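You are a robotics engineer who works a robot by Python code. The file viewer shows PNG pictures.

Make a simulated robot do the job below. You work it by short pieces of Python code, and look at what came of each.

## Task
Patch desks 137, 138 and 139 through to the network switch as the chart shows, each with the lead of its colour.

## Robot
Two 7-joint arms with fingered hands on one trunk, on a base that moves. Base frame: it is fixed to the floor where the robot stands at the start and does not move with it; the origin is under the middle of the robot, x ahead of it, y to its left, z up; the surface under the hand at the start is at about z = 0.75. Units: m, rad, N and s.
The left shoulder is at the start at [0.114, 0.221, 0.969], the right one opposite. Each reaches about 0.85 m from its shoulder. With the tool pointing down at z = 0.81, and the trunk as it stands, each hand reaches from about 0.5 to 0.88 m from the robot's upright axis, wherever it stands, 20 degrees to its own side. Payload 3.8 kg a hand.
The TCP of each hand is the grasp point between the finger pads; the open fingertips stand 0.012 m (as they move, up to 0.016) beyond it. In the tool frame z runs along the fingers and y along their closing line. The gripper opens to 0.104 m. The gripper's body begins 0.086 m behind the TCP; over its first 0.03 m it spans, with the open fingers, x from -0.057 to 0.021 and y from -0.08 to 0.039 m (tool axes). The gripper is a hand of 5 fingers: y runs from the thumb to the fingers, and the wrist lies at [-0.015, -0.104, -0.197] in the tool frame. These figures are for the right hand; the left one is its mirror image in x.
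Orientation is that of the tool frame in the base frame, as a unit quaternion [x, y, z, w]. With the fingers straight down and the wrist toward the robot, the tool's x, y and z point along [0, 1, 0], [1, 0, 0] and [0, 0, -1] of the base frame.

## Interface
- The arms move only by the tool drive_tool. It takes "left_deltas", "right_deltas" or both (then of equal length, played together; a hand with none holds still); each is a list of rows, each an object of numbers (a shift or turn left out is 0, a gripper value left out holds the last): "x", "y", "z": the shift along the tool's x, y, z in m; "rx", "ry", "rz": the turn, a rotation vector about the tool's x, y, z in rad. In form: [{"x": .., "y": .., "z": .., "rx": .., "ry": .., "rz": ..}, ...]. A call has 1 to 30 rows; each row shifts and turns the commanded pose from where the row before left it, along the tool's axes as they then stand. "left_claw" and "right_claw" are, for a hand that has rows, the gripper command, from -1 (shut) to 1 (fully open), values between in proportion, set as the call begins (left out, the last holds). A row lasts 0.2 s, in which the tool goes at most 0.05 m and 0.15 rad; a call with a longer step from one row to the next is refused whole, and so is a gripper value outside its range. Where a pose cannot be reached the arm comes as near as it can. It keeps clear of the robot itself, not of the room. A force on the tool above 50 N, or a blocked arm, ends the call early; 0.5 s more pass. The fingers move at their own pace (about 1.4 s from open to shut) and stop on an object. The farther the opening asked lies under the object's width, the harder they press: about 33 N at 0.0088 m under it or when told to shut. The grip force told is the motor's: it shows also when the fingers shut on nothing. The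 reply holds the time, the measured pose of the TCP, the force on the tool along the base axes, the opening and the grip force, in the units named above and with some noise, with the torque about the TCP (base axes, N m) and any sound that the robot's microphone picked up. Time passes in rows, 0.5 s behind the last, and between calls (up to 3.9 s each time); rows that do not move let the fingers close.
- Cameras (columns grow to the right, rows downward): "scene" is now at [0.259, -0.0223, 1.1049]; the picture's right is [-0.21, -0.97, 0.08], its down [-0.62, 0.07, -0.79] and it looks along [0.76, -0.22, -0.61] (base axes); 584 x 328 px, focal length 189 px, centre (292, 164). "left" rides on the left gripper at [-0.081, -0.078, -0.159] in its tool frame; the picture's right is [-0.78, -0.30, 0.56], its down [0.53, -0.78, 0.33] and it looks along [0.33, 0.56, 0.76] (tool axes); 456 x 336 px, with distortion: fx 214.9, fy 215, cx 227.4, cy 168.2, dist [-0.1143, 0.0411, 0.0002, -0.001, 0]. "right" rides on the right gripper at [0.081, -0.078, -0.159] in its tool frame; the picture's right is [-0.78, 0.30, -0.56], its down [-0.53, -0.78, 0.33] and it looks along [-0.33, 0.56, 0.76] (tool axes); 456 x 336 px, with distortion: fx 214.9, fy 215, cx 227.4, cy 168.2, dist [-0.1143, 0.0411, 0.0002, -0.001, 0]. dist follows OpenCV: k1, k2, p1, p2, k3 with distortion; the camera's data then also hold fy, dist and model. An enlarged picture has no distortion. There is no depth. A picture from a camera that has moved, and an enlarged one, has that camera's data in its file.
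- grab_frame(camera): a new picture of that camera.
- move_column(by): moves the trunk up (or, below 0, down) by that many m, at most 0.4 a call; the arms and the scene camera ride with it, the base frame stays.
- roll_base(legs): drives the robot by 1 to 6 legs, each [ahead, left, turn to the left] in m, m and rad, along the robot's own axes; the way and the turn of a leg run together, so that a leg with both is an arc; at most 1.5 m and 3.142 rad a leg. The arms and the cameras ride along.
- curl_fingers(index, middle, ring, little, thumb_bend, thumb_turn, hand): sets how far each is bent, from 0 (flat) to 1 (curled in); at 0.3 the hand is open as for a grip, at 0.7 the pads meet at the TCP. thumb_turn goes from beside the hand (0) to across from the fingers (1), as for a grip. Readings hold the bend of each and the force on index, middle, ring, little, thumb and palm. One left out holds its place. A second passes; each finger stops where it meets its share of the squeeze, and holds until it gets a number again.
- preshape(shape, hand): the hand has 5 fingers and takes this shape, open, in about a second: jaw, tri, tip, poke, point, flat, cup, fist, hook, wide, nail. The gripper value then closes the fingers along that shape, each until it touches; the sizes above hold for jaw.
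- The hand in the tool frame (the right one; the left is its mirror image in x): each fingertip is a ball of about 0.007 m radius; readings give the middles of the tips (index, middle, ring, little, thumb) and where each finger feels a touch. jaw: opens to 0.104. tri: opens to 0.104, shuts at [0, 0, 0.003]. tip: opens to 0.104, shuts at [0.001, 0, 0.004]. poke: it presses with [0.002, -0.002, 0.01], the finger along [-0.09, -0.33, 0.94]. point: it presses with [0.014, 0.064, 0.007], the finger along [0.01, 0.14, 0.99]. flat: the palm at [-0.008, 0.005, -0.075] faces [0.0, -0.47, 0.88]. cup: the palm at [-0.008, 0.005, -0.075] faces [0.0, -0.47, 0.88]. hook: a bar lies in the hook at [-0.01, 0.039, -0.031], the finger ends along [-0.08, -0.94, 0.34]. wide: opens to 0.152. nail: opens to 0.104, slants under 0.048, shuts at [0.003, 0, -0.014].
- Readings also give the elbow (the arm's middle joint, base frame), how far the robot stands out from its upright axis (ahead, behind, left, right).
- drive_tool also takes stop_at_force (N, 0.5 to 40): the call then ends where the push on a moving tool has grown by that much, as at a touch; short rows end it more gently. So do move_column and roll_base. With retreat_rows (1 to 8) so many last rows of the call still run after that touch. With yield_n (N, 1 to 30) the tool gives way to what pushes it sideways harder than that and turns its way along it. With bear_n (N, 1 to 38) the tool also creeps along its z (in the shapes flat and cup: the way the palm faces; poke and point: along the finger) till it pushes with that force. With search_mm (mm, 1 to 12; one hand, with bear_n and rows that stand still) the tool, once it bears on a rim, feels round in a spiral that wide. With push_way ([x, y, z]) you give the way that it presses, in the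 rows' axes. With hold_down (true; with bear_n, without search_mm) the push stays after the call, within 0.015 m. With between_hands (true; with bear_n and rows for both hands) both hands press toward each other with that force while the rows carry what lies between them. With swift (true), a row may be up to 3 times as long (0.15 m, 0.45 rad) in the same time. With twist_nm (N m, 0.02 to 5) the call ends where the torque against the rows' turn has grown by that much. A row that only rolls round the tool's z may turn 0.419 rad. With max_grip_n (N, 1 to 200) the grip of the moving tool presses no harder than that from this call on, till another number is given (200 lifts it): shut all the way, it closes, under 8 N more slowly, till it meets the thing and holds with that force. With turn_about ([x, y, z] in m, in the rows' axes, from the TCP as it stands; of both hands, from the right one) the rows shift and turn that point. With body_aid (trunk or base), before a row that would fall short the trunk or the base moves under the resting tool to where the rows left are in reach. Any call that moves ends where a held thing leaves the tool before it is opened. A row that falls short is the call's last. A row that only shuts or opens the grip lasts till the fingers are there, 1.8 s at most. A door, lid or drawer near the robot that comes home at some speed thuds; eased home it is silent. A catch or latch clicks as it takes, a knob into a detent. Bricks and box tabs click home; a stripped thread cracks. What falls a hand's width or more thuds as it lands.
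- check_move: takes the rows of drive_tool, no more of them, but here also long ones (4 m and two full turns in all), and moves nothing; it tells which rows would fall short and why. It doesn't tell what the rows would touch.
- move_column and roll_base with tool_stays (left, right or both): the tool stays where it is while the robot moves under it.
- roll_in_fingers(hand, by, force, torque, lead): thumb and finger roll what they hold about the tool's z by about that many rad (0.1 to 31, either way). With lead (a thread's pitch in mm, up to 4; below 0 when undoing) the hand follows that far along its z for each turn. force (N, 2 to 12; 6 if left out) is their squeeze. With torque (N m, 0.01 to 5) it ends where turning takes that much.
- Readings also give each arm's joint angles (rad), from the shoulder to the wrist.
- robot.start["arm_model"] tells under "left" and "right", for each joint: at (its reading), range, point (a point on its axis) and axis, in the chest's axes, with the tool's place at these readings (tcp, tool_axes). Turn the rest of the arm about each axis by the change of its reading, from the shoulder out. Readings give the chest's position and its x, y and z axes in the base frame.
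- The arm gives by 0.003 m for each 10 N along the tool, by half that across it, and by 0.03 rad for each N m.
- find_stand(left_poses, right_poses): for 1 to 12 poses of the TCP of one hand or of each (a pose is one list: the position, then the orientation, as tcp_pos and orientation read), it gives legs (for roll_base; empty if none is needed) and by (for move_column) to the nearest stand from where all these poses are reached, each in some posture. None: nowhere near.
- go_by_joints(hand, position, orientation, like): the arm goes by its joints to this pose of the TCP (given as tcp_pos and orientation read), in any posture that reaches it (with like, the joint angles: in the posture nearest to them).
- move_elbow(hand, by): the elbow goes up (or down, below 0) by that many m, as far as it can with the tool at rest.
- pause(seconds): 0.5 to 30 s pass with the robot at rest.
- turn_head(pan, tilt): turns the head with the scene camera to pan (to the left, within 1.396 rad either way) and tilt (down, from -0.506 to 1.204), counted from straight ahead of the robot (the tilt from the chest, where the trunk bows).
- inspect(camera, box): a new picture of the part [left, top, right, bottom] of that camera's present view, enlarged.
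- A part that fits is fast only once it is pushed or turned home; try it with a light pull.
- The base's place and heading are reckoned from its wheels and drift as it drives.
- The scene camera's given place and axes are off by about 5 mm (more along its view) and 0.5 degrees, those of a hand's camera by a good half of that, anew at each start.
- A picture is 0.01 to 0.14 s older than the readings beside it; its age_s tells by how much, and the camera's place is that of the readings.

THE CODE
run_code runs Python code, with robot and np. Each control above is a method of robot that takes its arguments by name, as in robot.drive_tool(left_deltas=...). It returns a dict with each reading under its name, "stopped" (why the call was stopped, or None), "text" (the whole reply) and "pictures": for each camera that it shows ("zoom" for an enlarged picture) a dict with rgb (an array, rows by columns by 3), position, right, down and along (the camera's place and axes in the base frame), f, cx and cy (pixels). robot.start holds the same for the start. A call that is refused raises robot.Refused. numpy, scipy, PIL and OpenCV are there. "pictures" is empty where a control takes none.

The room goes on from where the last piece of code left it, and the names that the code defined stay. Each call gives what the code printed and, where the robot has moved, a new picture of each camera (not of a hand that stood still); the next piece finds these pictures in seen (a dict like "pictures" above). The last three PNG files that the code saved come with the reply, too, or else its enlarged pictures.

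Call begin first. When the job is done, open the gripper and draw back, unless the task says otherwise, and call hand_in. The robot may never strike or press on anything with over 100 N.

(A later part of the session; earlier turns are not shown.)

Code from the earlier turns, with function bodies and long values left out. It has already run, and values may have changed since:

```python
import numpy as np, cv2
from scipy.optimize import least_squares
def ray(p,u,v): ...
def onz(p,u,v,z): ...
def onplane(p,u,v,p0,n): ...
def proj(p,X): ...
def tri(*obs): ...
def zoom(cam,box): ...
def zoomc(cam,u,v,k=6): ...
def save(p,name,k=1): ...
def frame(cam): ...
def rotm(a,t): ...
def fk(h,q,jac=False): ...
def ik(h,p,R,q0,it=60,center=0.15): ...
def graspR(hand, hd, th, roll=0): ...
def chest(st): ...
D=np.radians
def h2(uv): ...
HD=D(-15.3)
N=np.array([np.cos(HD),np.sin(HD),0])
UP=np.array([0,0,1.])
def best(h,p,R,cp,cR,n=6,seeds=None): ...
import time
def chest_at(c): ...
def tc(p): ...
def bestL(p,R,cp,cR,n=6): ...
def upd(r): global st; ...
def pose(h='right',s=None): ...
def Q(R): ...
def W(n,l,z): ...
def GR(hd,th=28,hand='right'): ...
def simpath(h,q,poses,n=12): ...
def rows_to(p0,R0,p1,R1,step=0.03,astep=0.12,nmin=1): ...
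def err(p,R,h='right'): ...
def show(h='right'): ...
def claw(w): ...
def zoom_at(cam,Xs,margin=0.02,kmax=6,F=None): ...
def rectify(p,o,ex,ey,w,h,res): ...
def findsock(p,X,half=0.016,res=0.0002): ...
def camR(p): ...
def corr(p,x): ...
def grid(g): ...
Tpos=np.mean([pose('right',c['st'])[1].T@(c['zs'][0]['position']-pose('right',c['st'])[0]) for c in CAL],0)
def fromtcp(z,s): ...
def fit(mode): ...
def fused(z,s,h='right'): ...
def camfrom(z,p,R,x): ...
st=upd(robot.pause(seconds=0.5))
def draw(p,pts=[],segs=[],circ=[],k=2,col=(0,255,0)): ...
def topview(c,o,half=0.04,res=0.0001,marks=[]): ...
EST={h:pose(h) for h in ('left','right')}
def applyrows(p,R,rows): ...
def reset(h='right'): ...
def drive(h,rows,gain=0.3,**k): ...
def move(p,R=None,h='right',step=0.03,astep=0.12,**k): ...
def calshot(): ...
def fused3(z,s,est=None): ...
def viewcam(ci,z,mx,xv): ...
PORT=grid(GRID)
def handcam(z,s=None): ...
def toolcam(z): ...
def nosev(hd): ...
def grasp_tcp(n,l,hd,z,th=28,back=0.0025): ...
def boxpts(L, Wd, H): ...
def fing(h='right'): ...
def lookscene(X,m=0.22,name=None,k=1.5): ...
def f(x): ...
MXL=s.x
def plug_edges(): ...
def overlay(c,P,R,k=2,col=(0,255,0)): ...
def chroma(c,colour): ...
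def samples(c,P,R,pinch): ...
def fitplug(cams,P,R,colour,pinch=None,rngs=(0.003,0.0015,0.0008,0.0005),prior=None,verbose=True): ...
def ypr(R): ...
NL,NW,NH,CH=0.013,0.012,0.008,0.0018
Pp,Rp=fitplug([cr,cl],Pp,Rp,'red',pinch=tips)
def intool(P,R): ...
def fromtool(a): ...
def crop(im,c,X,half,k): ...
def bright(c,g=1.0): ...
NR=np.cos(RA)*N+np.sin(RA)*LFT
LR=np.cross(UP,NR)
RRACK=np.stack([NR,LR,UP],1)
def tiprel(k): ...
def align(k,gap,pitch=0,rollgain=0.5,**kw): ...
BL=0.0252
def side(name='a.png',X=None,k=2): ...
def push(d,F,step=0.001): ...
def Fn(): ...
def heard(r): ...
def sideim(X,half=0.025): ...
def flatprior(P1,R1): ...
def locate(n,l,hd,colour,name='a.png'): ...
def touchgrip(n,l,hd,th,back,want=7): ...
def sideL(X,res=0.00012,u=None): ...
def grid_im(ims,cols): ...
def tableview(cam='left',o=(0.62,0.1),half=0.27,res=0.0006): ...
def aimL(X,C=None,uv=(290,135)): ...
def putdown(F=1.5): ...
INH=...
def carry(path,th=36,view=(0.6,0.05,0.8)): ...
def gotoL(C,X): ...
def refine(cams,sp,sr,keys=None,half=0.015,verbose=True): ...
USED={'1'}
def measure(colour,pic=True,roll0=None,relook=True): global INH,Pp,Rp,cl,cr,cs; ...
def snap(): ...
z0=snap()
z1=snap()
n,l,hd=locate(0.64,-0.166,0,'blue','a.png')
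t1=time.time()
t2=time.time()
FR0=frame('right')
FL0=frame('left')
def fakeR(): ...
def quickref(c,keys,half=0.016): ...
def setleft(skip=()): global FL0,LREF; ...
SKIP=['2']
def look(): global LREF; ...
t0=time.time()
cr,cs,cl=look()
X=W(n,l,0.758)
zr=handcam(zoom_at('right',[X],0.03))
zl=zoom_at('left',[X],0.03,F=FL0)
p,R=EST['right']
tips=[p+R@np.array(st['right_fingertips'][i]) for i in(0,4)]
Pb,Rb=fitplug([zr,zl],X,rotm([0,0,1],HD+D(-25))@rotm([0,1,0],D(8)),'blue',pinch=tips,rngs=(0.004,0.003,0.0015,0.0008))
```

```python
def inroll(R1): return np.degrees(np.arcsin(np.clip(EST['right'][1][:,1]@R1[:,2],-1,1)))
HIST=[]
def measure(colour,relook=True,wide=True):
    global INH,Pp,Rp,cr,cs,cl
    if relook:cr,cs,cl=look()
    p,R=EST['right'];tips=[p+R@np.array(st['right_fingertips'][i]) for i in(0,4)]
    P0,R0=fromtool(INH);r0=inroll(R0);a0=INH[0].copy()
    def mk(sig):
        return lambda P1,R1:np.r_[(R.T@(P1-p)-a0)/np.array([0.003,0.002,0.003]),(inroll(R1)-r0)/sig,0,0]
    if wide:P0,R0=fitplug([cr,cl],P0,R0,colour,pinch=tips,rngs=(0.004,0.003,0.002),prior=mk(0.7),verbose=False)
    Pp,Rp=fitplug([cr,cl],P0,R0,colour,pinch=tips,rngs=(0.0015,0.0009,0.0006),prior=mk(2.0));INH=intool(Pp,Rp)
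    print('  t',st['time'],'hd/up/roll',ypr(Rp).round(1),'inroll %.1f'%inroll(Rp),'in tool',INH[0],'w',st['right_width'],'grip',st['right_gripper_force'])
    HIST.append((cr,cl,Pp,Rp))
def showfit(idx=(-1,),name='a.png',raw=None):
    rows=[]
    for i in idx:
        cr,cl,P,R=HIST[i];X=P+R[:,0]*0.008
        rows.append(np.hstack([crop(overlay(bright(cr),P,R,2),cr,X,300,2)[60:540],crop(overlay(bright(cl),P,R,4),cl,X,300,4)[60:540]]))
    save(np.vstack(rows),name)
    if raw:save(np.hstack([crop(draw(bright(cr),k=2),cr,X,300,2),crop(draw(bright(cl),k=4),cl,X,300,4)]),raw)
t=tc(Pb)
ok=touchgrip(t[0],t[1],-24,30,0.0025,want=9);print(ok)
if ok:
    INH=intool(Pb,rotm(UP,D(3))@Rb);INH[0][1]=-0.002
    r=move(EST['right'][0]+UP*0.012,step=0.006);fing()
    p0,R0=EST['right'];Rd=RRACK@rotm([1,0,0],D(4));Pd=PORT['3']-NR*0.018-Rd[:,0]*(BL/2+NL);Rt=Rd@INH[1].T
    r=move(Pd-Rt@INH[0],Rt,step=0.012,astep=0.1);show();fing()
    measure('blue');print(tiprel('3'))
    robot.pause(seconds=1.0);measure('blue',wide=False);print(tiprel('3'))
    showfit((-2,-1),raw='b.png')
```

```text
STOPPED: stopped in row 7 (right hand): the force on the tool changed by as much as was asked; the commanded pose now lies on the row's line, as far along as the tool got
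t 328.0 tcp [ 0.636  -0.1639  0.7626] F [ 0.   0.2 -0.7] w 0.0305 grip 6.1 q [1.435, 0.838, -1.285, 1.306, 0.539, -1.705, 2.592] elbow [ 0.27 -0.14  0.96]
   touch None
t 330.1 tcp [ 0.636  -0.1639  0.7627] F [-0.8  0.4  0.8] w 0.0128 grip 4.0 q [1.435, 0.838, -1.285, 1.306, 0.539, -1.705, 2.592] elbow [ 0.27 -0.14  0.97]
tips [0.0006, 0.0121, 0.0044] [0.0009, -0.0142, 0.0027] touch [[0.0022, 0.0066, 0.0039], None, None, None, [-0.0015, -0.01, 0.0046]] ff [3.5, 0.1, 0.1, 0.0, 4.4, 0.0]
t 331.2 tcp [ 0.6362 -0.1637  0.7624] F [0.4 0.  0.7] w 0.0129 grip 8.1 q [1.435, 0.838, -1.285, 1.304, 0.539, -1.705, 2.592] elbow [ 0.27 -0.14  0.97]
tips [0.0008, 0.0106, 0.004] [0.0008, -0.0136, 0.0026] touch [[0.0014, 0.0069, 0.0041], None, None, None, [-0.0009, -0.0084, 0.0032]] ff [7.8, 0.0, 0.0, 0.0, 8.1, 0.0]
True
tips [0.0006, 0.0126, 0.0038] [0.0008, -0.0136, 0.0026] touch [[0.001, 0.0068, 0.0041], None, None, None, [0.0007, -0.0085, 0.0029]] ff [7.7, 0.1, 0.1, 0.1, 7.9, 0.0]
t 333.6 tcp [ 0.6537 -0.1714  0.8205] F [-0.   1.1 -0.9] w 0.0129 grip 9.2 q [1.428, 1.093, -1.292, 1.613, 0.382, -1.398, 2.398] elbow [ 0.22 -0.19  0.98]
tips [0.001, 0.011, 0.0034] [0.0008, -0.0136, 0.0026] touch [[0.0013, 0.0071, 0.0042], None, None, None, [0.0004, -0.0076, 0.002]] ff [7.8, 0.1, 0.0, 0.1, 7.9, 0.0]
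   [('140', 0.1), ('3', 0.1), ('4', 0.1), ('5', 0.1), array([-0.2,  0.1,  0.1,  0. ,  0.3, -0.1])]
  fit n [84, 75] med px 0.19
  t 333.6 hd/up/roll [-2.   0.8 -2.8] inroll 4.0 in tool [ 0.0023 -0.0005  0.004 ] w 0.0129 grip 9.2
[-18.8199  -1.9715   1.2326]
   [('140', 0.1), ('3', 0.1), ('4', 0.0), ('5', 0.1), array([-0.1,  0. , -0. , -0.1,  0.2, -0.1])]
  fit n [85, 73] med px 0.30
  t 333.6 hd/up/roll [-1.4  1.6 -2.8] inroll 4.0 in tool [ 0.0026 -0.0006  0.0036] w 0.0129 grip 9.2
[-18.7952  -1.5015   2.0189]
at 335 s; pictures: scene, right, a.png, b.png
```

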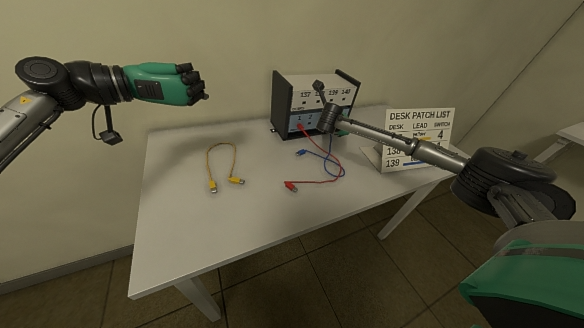

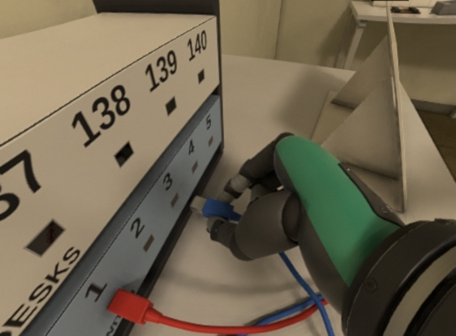

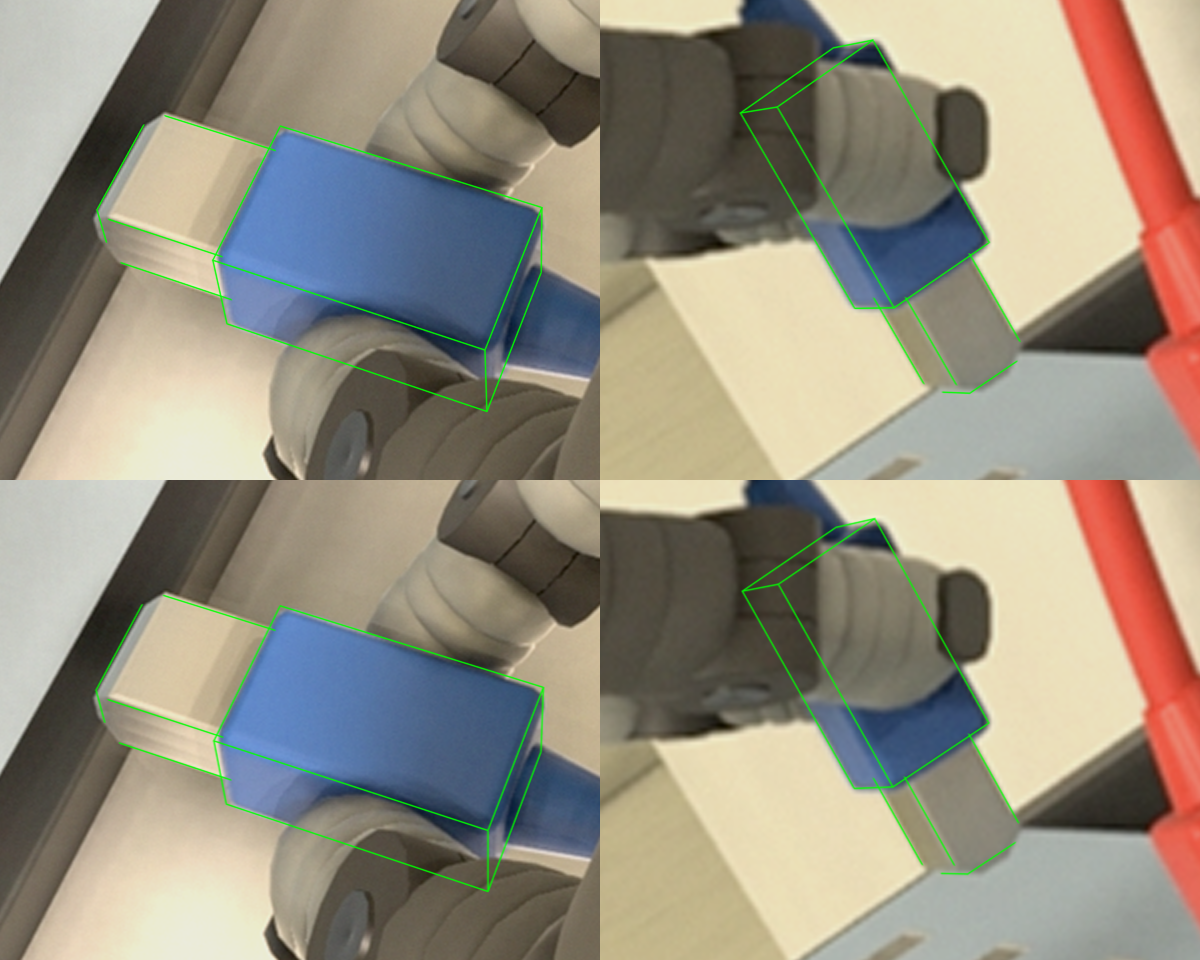

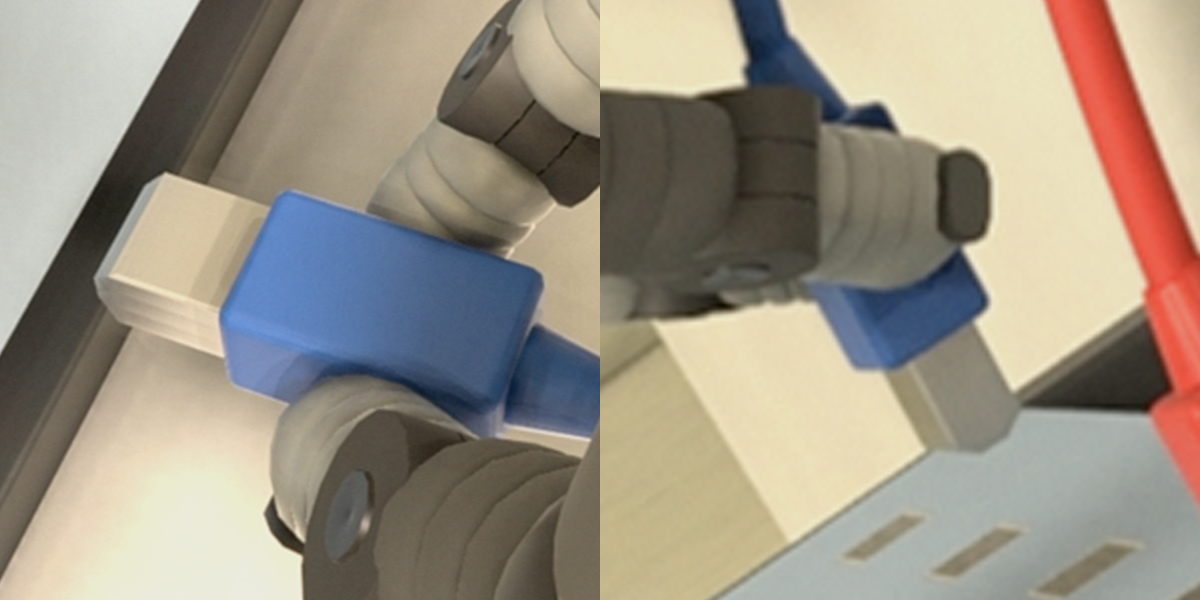

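```python
def approach(k,colour,pitch=0.5):
    align(k,0.005,pitch=pitch,rollgain=0.8,stop_at_force=4);measure(colour);e=tiprel(k);print(e)
    if abs(e[1])>0.7 or abs(e[2])>0.7:
        align(k,0.003,pitch=pitch,rollgain=0.3,stop_at_force=4);measure(colour,wide=False);e=tiprel(k);print(e)
    return e
def feed(k,e):
    p0=EST['right'][0]-LR*e[1]*0.0007-UP*e[2]*0.0007
    if max(abs(e[1]),abs(e[2]))>0.3:move(p0+NR*max(0,(-e[0]/1000-0.002)),step=0.002);e=e.copy();e[0]=max(e[0],-2)
    return push(-e[0]/1000+0.007,4)
e=approach('3','blue')
if max(abs(e[1]),abs(e[2]))<1.5:r=feed('3',e)
showfit((-1,));save(sideim(PORT['3']-0.015*NR),'b.png',1.5)
```

```text
tilt 37.9
   [('138', 0.0), ('139', 0.1), ('140', 0.0), ('3', 0.1), ('5', 0.1), array([-0.2, -0.1,  0.3,  0.2,  0.1, -0.1])]
  fit n [83, 44] med px 0.20
  t 336.2 hd/up/roll [-0.1  1.2 -0.8] inroll 3.7 in tool [ 0.0028 -0.0001  0.0039] w 0.0129 grip 9.0
[-4.4775 -0.6118  0.1025]
STOPPED: stopped in row 9 (right hand): the force on the tool changed by as much as was asked; the commanded pose now lies on the row's line, as far along as the tool got
t 341.2 tcp [ 0.6789 -0.1704  0.8184] F [-0.9 -0.8 -1.7] w 0.0105 grip 19.4 q [1.468, 1.023, -1.304, 1.487, 0.435, -1.344, 2.347] elbow [ 0.24 -0.17  0.99]
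tips [0.0012, 0.0115, 0.0042] [0.0011, -0.0129, 0.0017] touch [[0.0008, 0.0076, 0.0036], None, None, None, [0.0003, -0.0081, 0.0036]] ff [16.6, 0.0, 0.0, 0.0, 16.3, 0.0]
[]
at 342 s; pictures: scene, right, a.png, b.png
```

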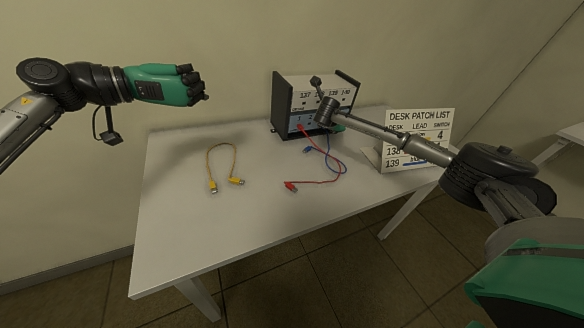

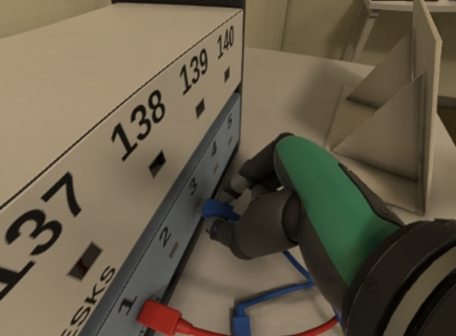

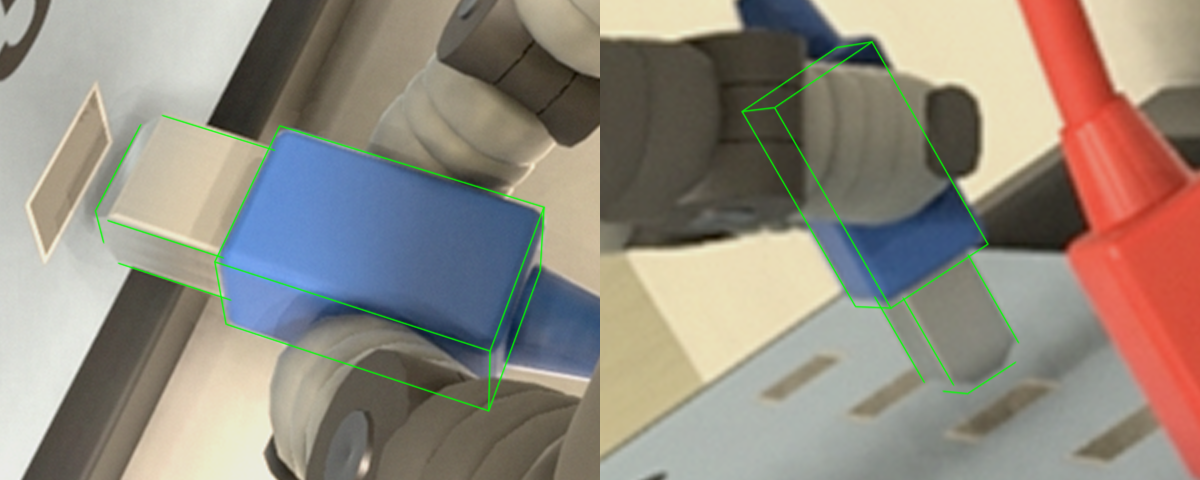

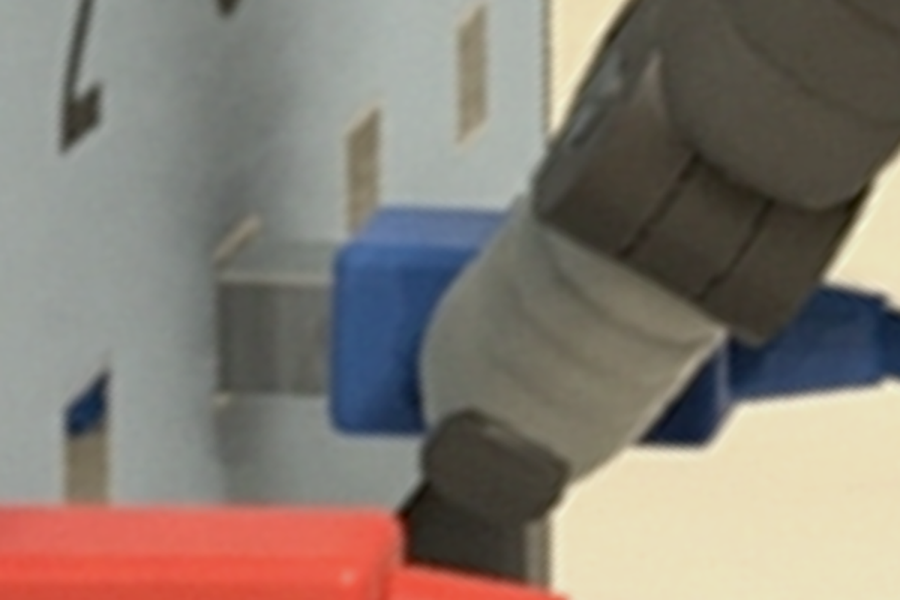

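```python
def pushhome(k):
    got=False
    for d,F in [(0.010,9),(0.006,8),(0.004,6)]:
        r=push(d,F)
        if heard(r):got=True;break
        if Fn()<-17:break
    return got
got=pushhome('3');print(got)
save(sideim(PORT['3']-0.015*NR),'b.png',1.5);save(bright(snap()),'a.png',2)
```

```text
STOPPED: stopped in row 10 (right hand): the force on the tool changed by as much as was asked; the commanded pose now lies on the row's line, as far along as the tool got
t 344.7 tcp [ 0.6823 -0.1725  0.8201] F [-5.1 -0.9 -0.2] w 0.0106 grip 20.2 q [1.47, 1.005, -1.297, 1.459, 0.435, -1.346, 2.335] elbow [ 0.24 -0.17  0.98]
tips [0.0012, 0.0115, 0.0042] [-0.0003, -0.0118, 0.0025] touch [[0.0007, 0.0065, 0.0037], None, None, None, [0.0002, -0.0076, 0.0025]] ff [18.5, 0.0, 0.0, 0.1, 18.6, 0.0]
[]
STOPPED: stopped in row 6 (right hand): the force on the tool changed by as much as was asked; the commanded pose now lies on the row's line, as far along as the tool got
t 346.5 tcp [ 0.6828 -0.1709  0.8201] F [-6.4 -1.6 -0.6] w 0.0104 grip 20.2 q [1.466, 1.005, -1.292, 1.456, 0.433, -1.339, 2.33] elbow [ 0.24 -0.17  0.99]
tips [0.0012, 0.0115, 0.0042] [0.0014, -0.0127, 0.0015] touch [[0.0011, 0.0077, 0.0036], None, None, None, [-0.0003, -0.0077, 0.0014]] ff [18.1, 0.0, 0.1, 0.0, 17.8, 0.0]
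[]
t 348.0 tcp [ 0.6851 -0.1709  0.8197] F [-9.   0.   0.3] w 0.0108 grip 20.2 q [1.468, 0.993, -1.29, 1.442, 0.433, -1.339, 2.323] elbow [ 0.24 -0.17  0.98]
tips [0.0012, 0.0115, 0.0042] [0.0011, -0.0118, 0.0018] touch [[0.0013, 0.0071, 0.0043], None, None, None, [0.0008, -0.0079, 0.0024]] ff [18.7, 0.0, 0.0, 0.0, 18.5, 0.0]
[]
False
at 348 s; pictures: scene, right, b.png, a.png
```

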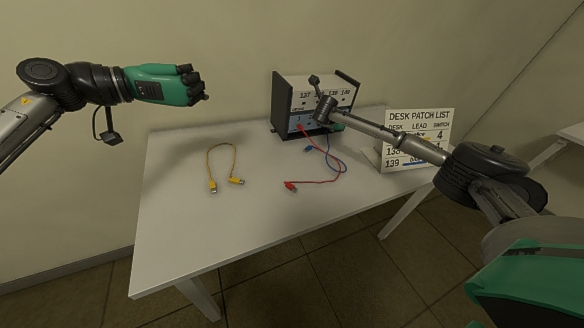

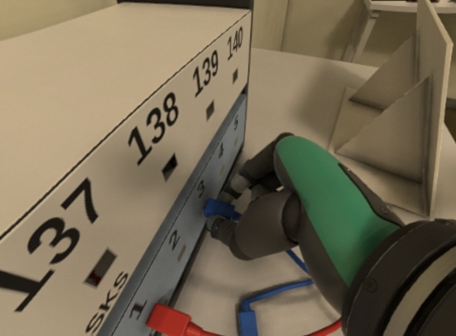

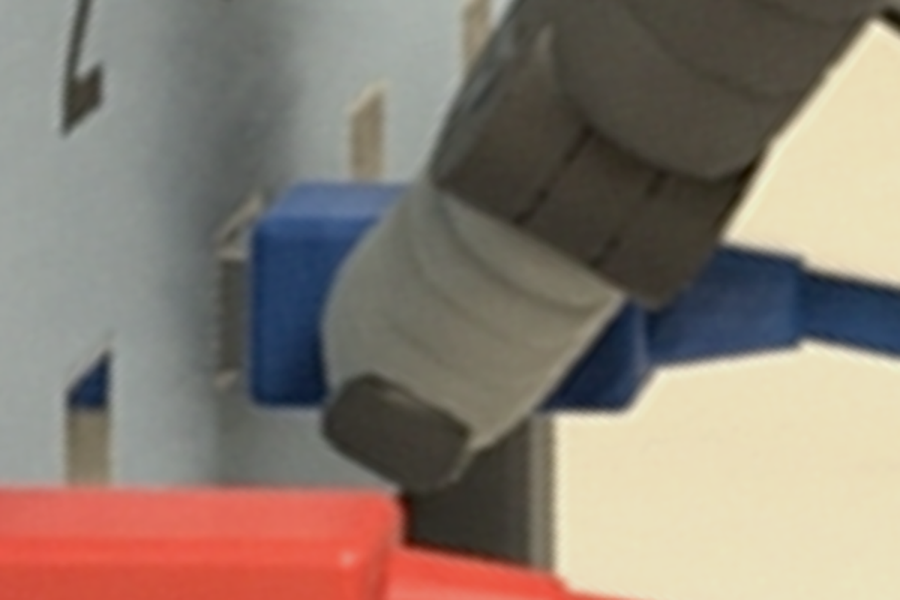

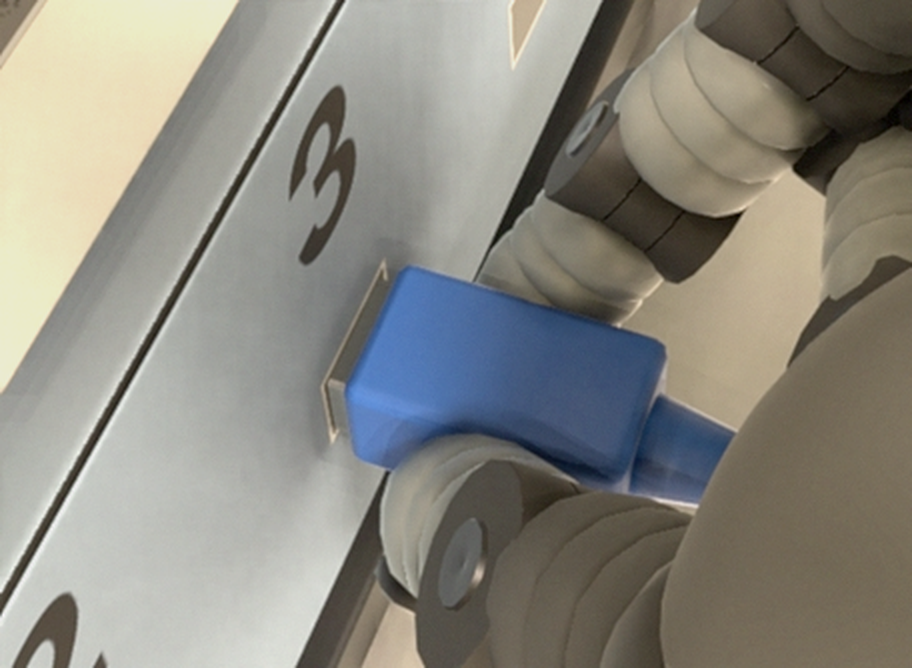

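```python
def nudge(d):
    p0,R0=EST['right'];r=drive('right',rows_to(p0,R0,p0+NR*d,R0,0.001)+[{}]*2)
    print('  F %.1f'%Fn(),tc(pose()[0]),st['right_fingertips'][4],st['right_gripper_force'],heard(r));return r
def pushhome():
    for i in range(9):
        r=nudge(0.003 if Fn()>-8 else 0.002)
        if heard(r):return True
        if Fn()<-19 or r['stopped']:return False
    return False
def pulltest(k):
    XS=PORT[k]-0.015*NR;ims=[sideim(XS)]
    for i in range(10):
        nudge(-0.003 if Fn()<-6 else -0.0015)
        if Fn()>2.5:break
    ims.append(sideim(XS));save(np.hstack(ims),'b.png')
    nudge(0.0006*max(Fn(),0)+0.0005)
got=pushhome();print(got)
if got:pulltest('3')
save(bright(snap()),'a.png',2)
```

```text
F -11.5 [ 0.6876 -0.171   0.8192] [0.0011, -0.0118, 0.0018] 19.8 ['heard: snap']
True
  F -5.2 [ 0.6878 -0.17    0.8197] [0.0024, -0.0112, 0.0021] 20.0 []
  F -2.4 [ 0.6874 -0.17    0.8196] [0.0024, -0.0112, 0.0021] 20.3 []
  F 1.6 [ 0.6857 -0.171   0.8199] [0.0016, -0.0123, 0.0019] 11.8 []
  F 3.8 [ 0.6854 -0.1702  0.8209] [0.002, -0.013, 0.0024] 19.7 []
  F 0.2 [ 0.6863 -0.1691  0.8184] [0.0026, -0.0112, 0.0019] 19.7 []
at 354 s; pictures: scene, b.png, a.png
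```

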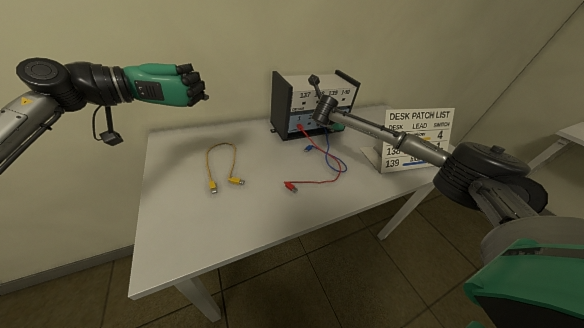

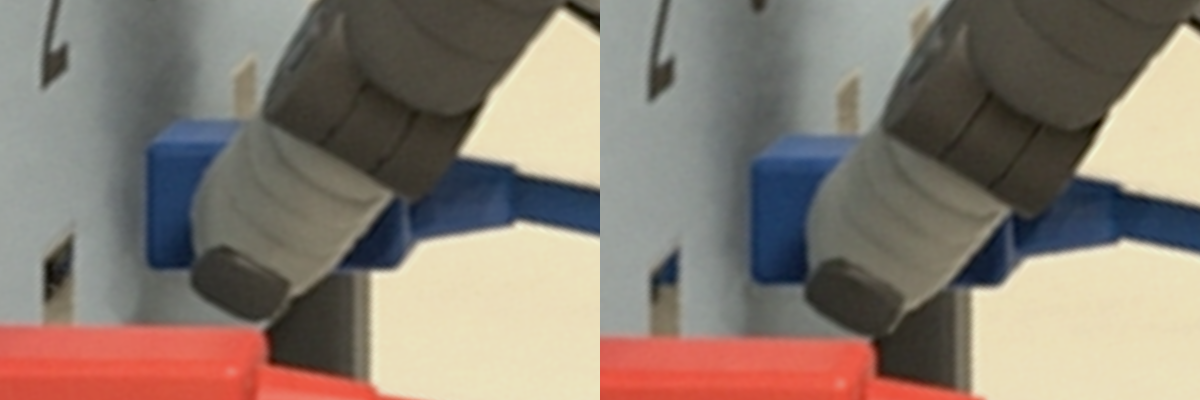

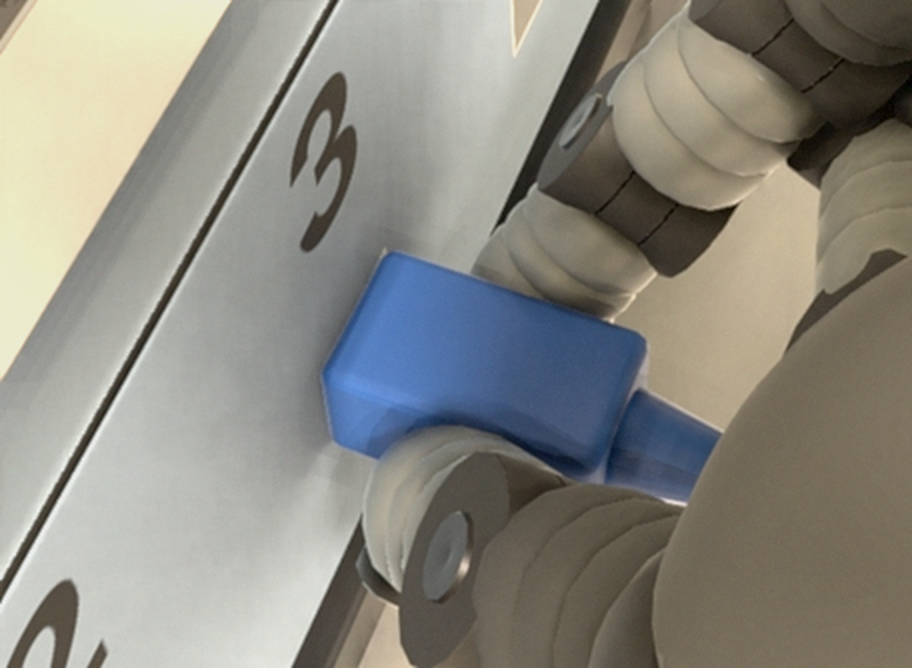

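```python
def release():
    r=drive('right',[{}]*5,claw=claw(0.028));show();reset()
    r=move(EST['right'][0]+UP*0.028-NR*0.012,step=0.008);show()
release();USED.add('3')
r=move(W(0.61,-0.12,0.92),GR(10,30));show()
robot.pause(seconds=1)
save(bright(zoom_at('right',[PORT['1'],PORT['3'],PORT['1']-0.04*NR],0.02)),'a.png',2)
r=move(W(0.56,-0.02,0.95),GR(50,30));show()
save(lookscene(W(0.58,-0.03,0.78),0.18),'b.png',2)
save(tableview('right',(0.58,0.0),0.25),'c.png')
```

```text
t 356.9 tcp [ 0.686  -0.1705  0.8191] F [ 0.4  0.  -0.3] w 0.0304 grip 0.1 q [1.461, 0.995, -1.283, 1.445, 0.429, -1.337, 2.325] elbow [ 0.24 -0.17  0.98]
t 358.1 tcp [ 0.6717 -0.1707  0.847 ] F [-0.4 -0.   0.3] w 0.0304 grip 0.0 q [1.48, 1.049, -1.25, 1.538, 0.457, -1.396, 2.295] elbow [ 0.23 -0.18  0.99]
t 359.4 tcp [ 0.6124 -0.1205  0.919 ] F [ 0.6 -0.  -0.4] w 0.0304 grip 0.2 q [1.595, 1.175, -1.168, 1.815, 0.723, -1.606, 2.103] elbow [ 0.2  -0.2   1.02]
t 361.9 tcp [ 0.5595 -0.0186  0.9515] F [-0.  -0.3  0.8] w 0.0304 grip 0.0 q [1.564, 1.389, -1.061, 2.101, 1.049, -1.248, 1.62] elbow [ 0.14 -0.22  1.04]
at 362 s; pictures: scene, right, a.png, b.png, c.png
```

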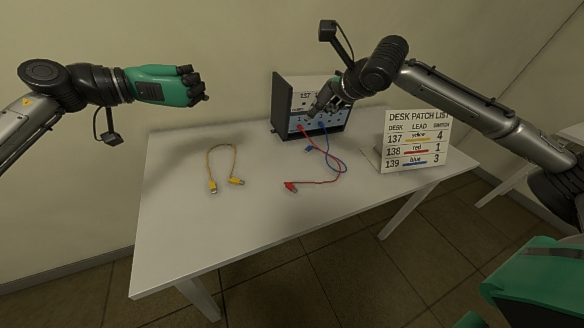

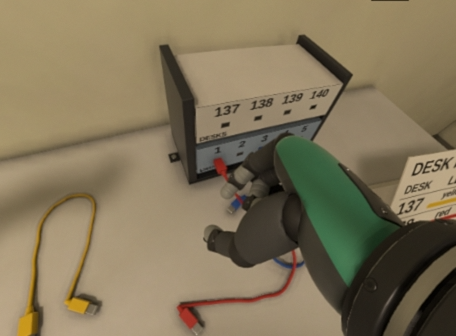

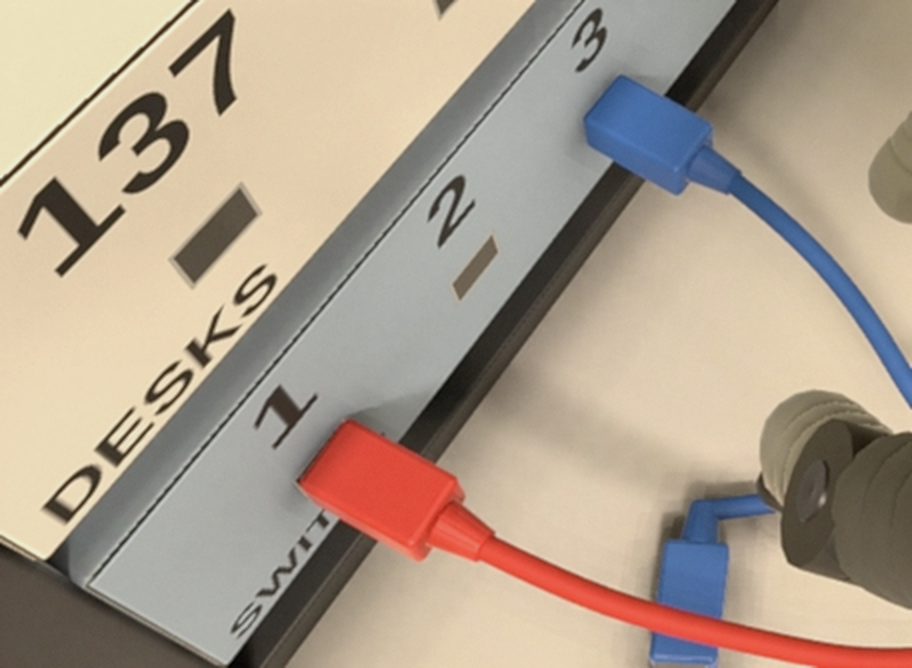

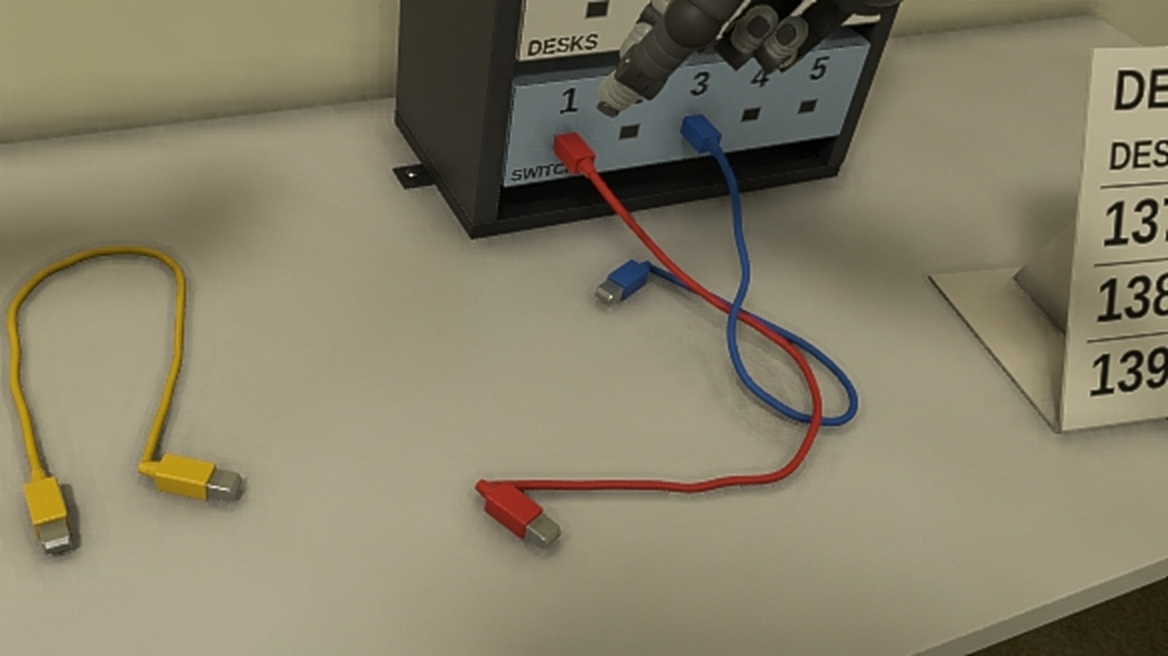

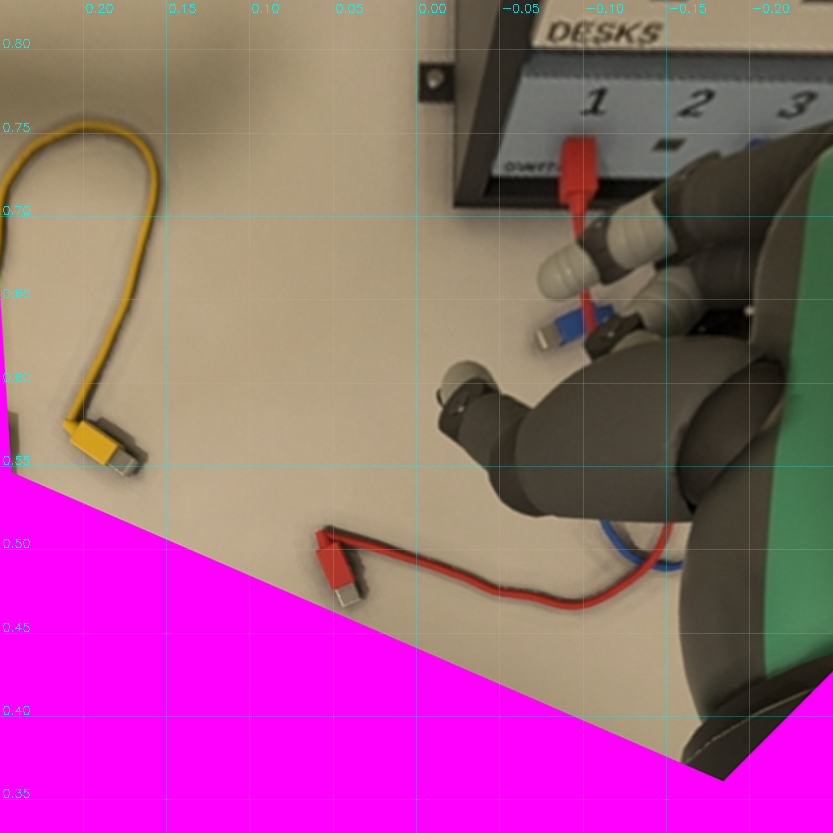

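```python
zl=zoom_at('left',[W(0.62,-0.1,0.78)],0.07,F=FL0)
for k in('position','right','down','along'):zl[k]=LREF[k]
save(bright(zl),'c.png',2)
pL,RL=aimL(W(0.6,0.05,0.75),W(0.56,0.56,1.10));r=move(pL,RL,h='left');show('left')
r=move(W(0.585,-0.02,0.83),GR(35,20));upd(robot.pause(seconds=0.5));show()
n,l,hd=locate(0.632,-0.093,115,'blue','a.png')
cp,cR=chest(st)
def PR(hd,th,ro): return rotm(nosev(hd),D(-ro))@GR(hd,th)
for hdg,ro in [(15,20),(25,20),(35,20)]:
    R=PR(hdg,5,ro);tip=R@np.array([0.014,0.064,0.007]);p=W(0.629,-0.086,0.762)-tip
    q,e,m,pts=ik('right',cR.T@(p-cp),cR.T@R,st['right_joint angles'],center=0.0)
    print(hdg,tc(tip).round(3),'finger',tc(R@[0.01,0.14,0.99]).round(2),round(e,4),q.round(2),'wrist',tc(cp+cR@pts[5]).round(2),'cam',tc(p+R@Tpos).round(2))
save(bright(zoom_at('right',[W(0.6,-0.1,0.77)],0.08)),'b.png',2)
```

```text
t 364.0 tcp [0.6024 0.3743 1.0636] F [ 0.2 -0.6  0.6] w 0.096 grip 0.0 q [1.737, 0.66, -0.888, 1.318, -1.087, 1.517, 0.881] elbow [0.31 0.66 1.04]
t 365.9 tcp [ 0.5836 -0.0205  0.8282] F [-0.2  0.8  0.4] w 0.0304 grip 0.0 q [1.503, 1.157, -1.271, 1.969, 0.74, -1.44, 1.901] elbow [ 0.21 -0.19  1.  ]
  fit n [48] med px 0.15
  located [ 0.6371 -0.099   0.7555] [114.6   0.    0. ]
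15 [ 0.03  -0.056  0.016] finger [ 0.21 -0.43 -0.88] 0.0 [ 1.46  0.7  -1.48  1.56  0.4  -1.9   2.1 ] wrist [0.53 0.12 0.89] cam [0.63 0.11 0.88]
25 [ 0.039 -0.05   0.016] finger [ 0.29 -0.38 -0.88] 0.0 [ 1.44  0.84 -1.49  1.73  0.35 -1.79  2.03] wrist [0.49 0.1  0.89] cam [0.6  0.11 0.88]
35 [ 0.048 -0.043  0.016] finger [ 0.35 -0.33 -0.88] 0.0 [ 1.42  0.97 -1.5   1.86  0.29 -1.65  1.95] wrist [0.46 0.07 0.89] cam [0.56 0.1  0.88]
at 366 s; pictures: scene, right, left, c.png, a.png, b.png
```

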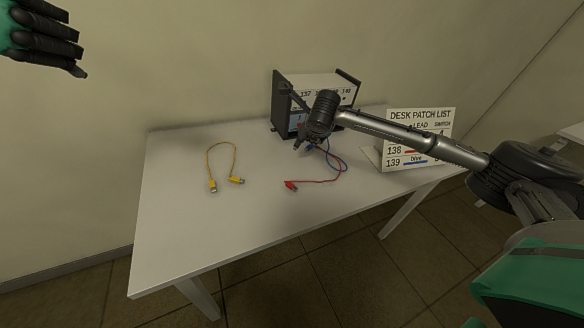

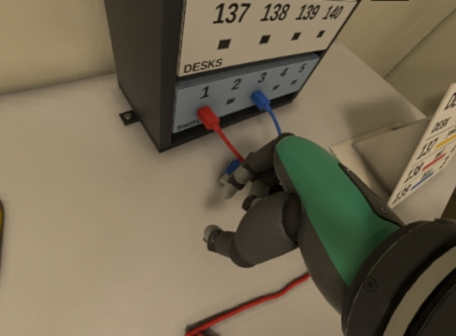

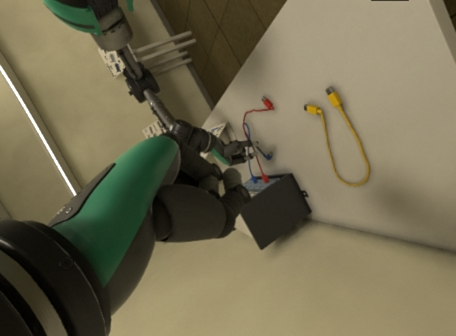

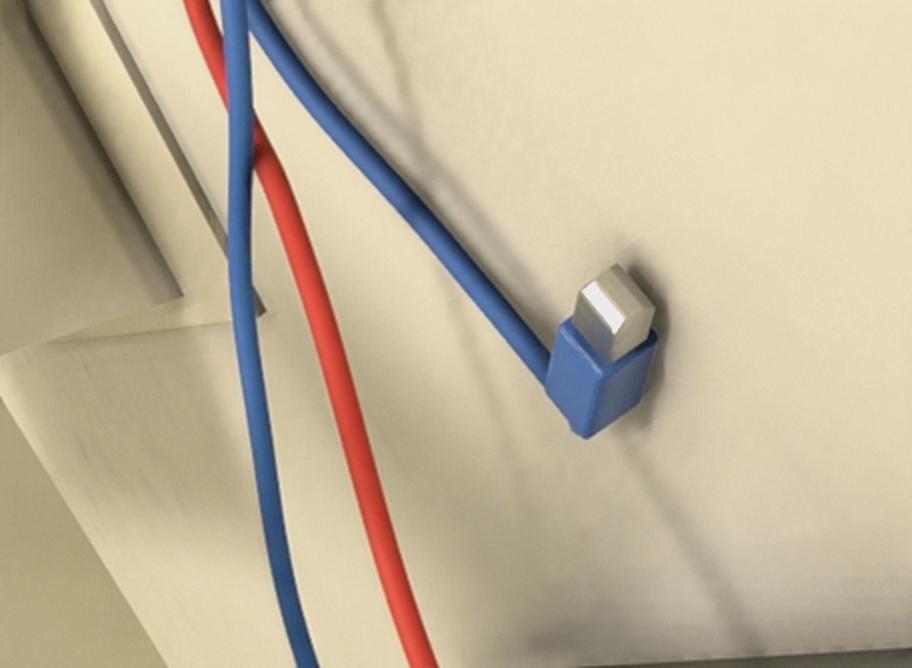

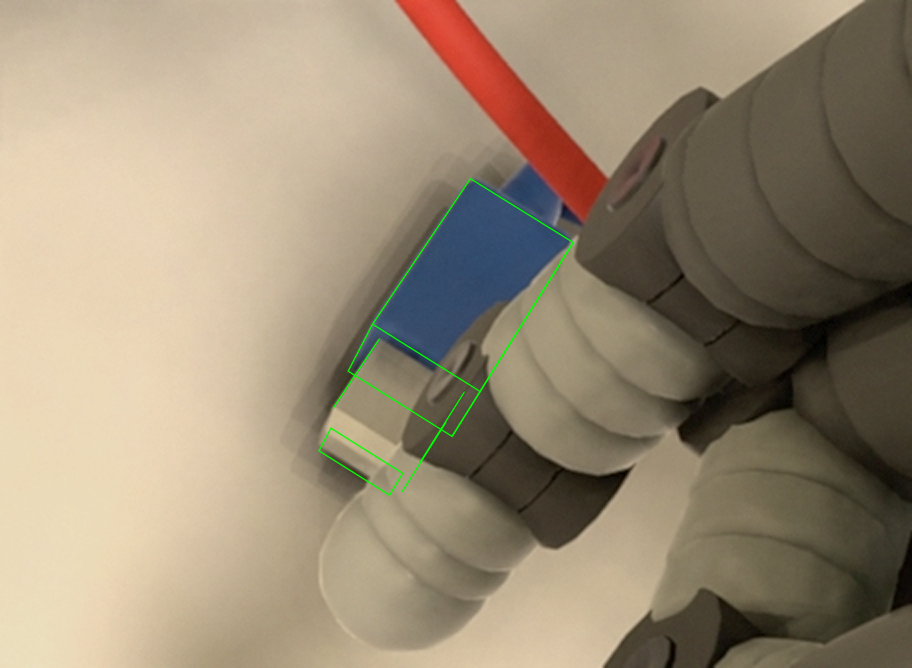

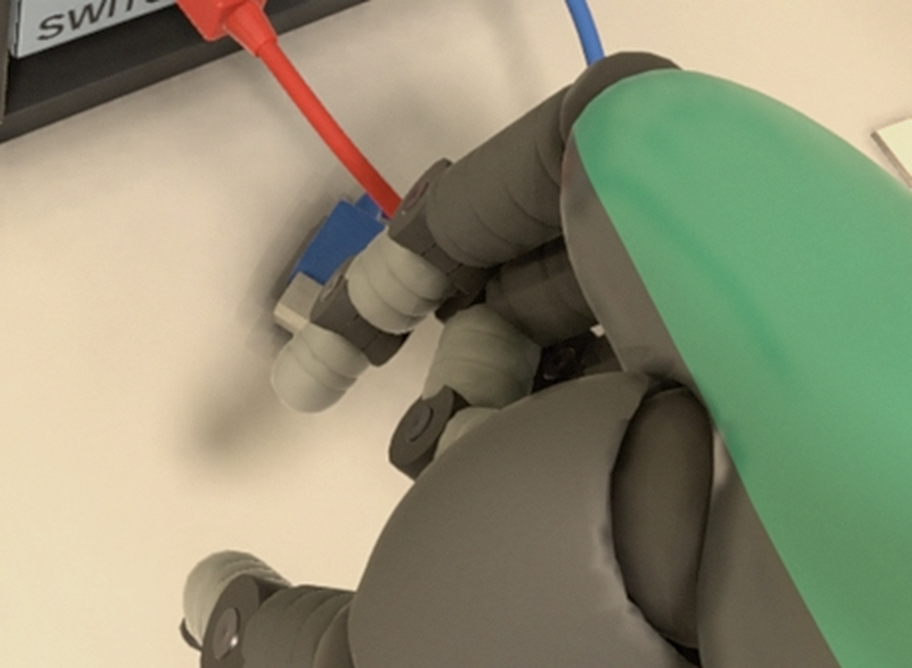

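```python
r=move(W(0.57,0.02,0.84),GR(25,10))
r=upd(robot.preshape(shape='point',hand='right'));print(r['right_fingertips'])
RP=PR(22,6,23);TIPC=np.array(r['right_fingertips'][0])
def tipto(X,**k): return move(X-RP@TIPC,RP,**k)
print([tc(RP@(np.array(f)-TIPC)).round(3) for f in r['right_fingertips']])
r=tipto(W(0.612,-0.04,0.80),step=0.015);show()
r=tipto(W(0.612,-0.04,0.778),step=0.006,stop_at_force=2);show()
if not r['stopped']:r=tipto(W(0.6335,-0.091,0.776),step=0.006,stop_at_force=2.5);show()
save(bright(zoom_at('right',[W(0.634,-0.092,0.765)],0.04)),'a.png',2)
save(bright(zoom_at('left',[W(0.634,-0.092,0.765)],0.05)),'b.png',2)
save(lookscene(W(0.62,-0.07,0.78),0.08),'c.png',2)
```

```text
[[0.0136, 0.0649, -0.0014], [-0.0089, -0.0064, -0.0546], [-0.0247, -0.0098, -0.0597], [-0.0367, -0.0109, -0.0616], [0.0177, 0.0335, -0.0269]]
[array([0., 0., 0.]), array([-0.058,  0.069,  0.019]), array([-0.075,  0.067,  0.02 ]), array([-0.086,  0.063,  0.021]), array([-0.013,  0.037,  0.011])]
t 370.6 tcp [0.5776 0.0107 0.7716] F [-0.3 -0.4 -0.8] w 0.0 grip 0.0 q [1.522, 0.723, -1.555, 1.752, 0.38, -1.974, 2.121] elbow [ 0.3  -0.11  0.97]
t 372.0 tcp [0.5774 0.0092 0.7521] F [ 0.5 -0.4  0.4] w 0.0 grip 0.1 q [1.485, 0.709, -1.564, 1.719, 0.356, -1.941, 2.142] elbow [ 0.3  -0.11  0.96]
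t 374.6 tcp [ 0.5998 -0.0425  0.748 ] F [-0.6  0.4 -0.2] w 0.0 grip 0.1 q [1.492, 0.794, -1.564, 1.656, 0.347, -1.805, 2.084] elbow [ 0.28 -0.13  0.97]
at 375 s; pictures: scene, right, a.png, b.png, c.png
```

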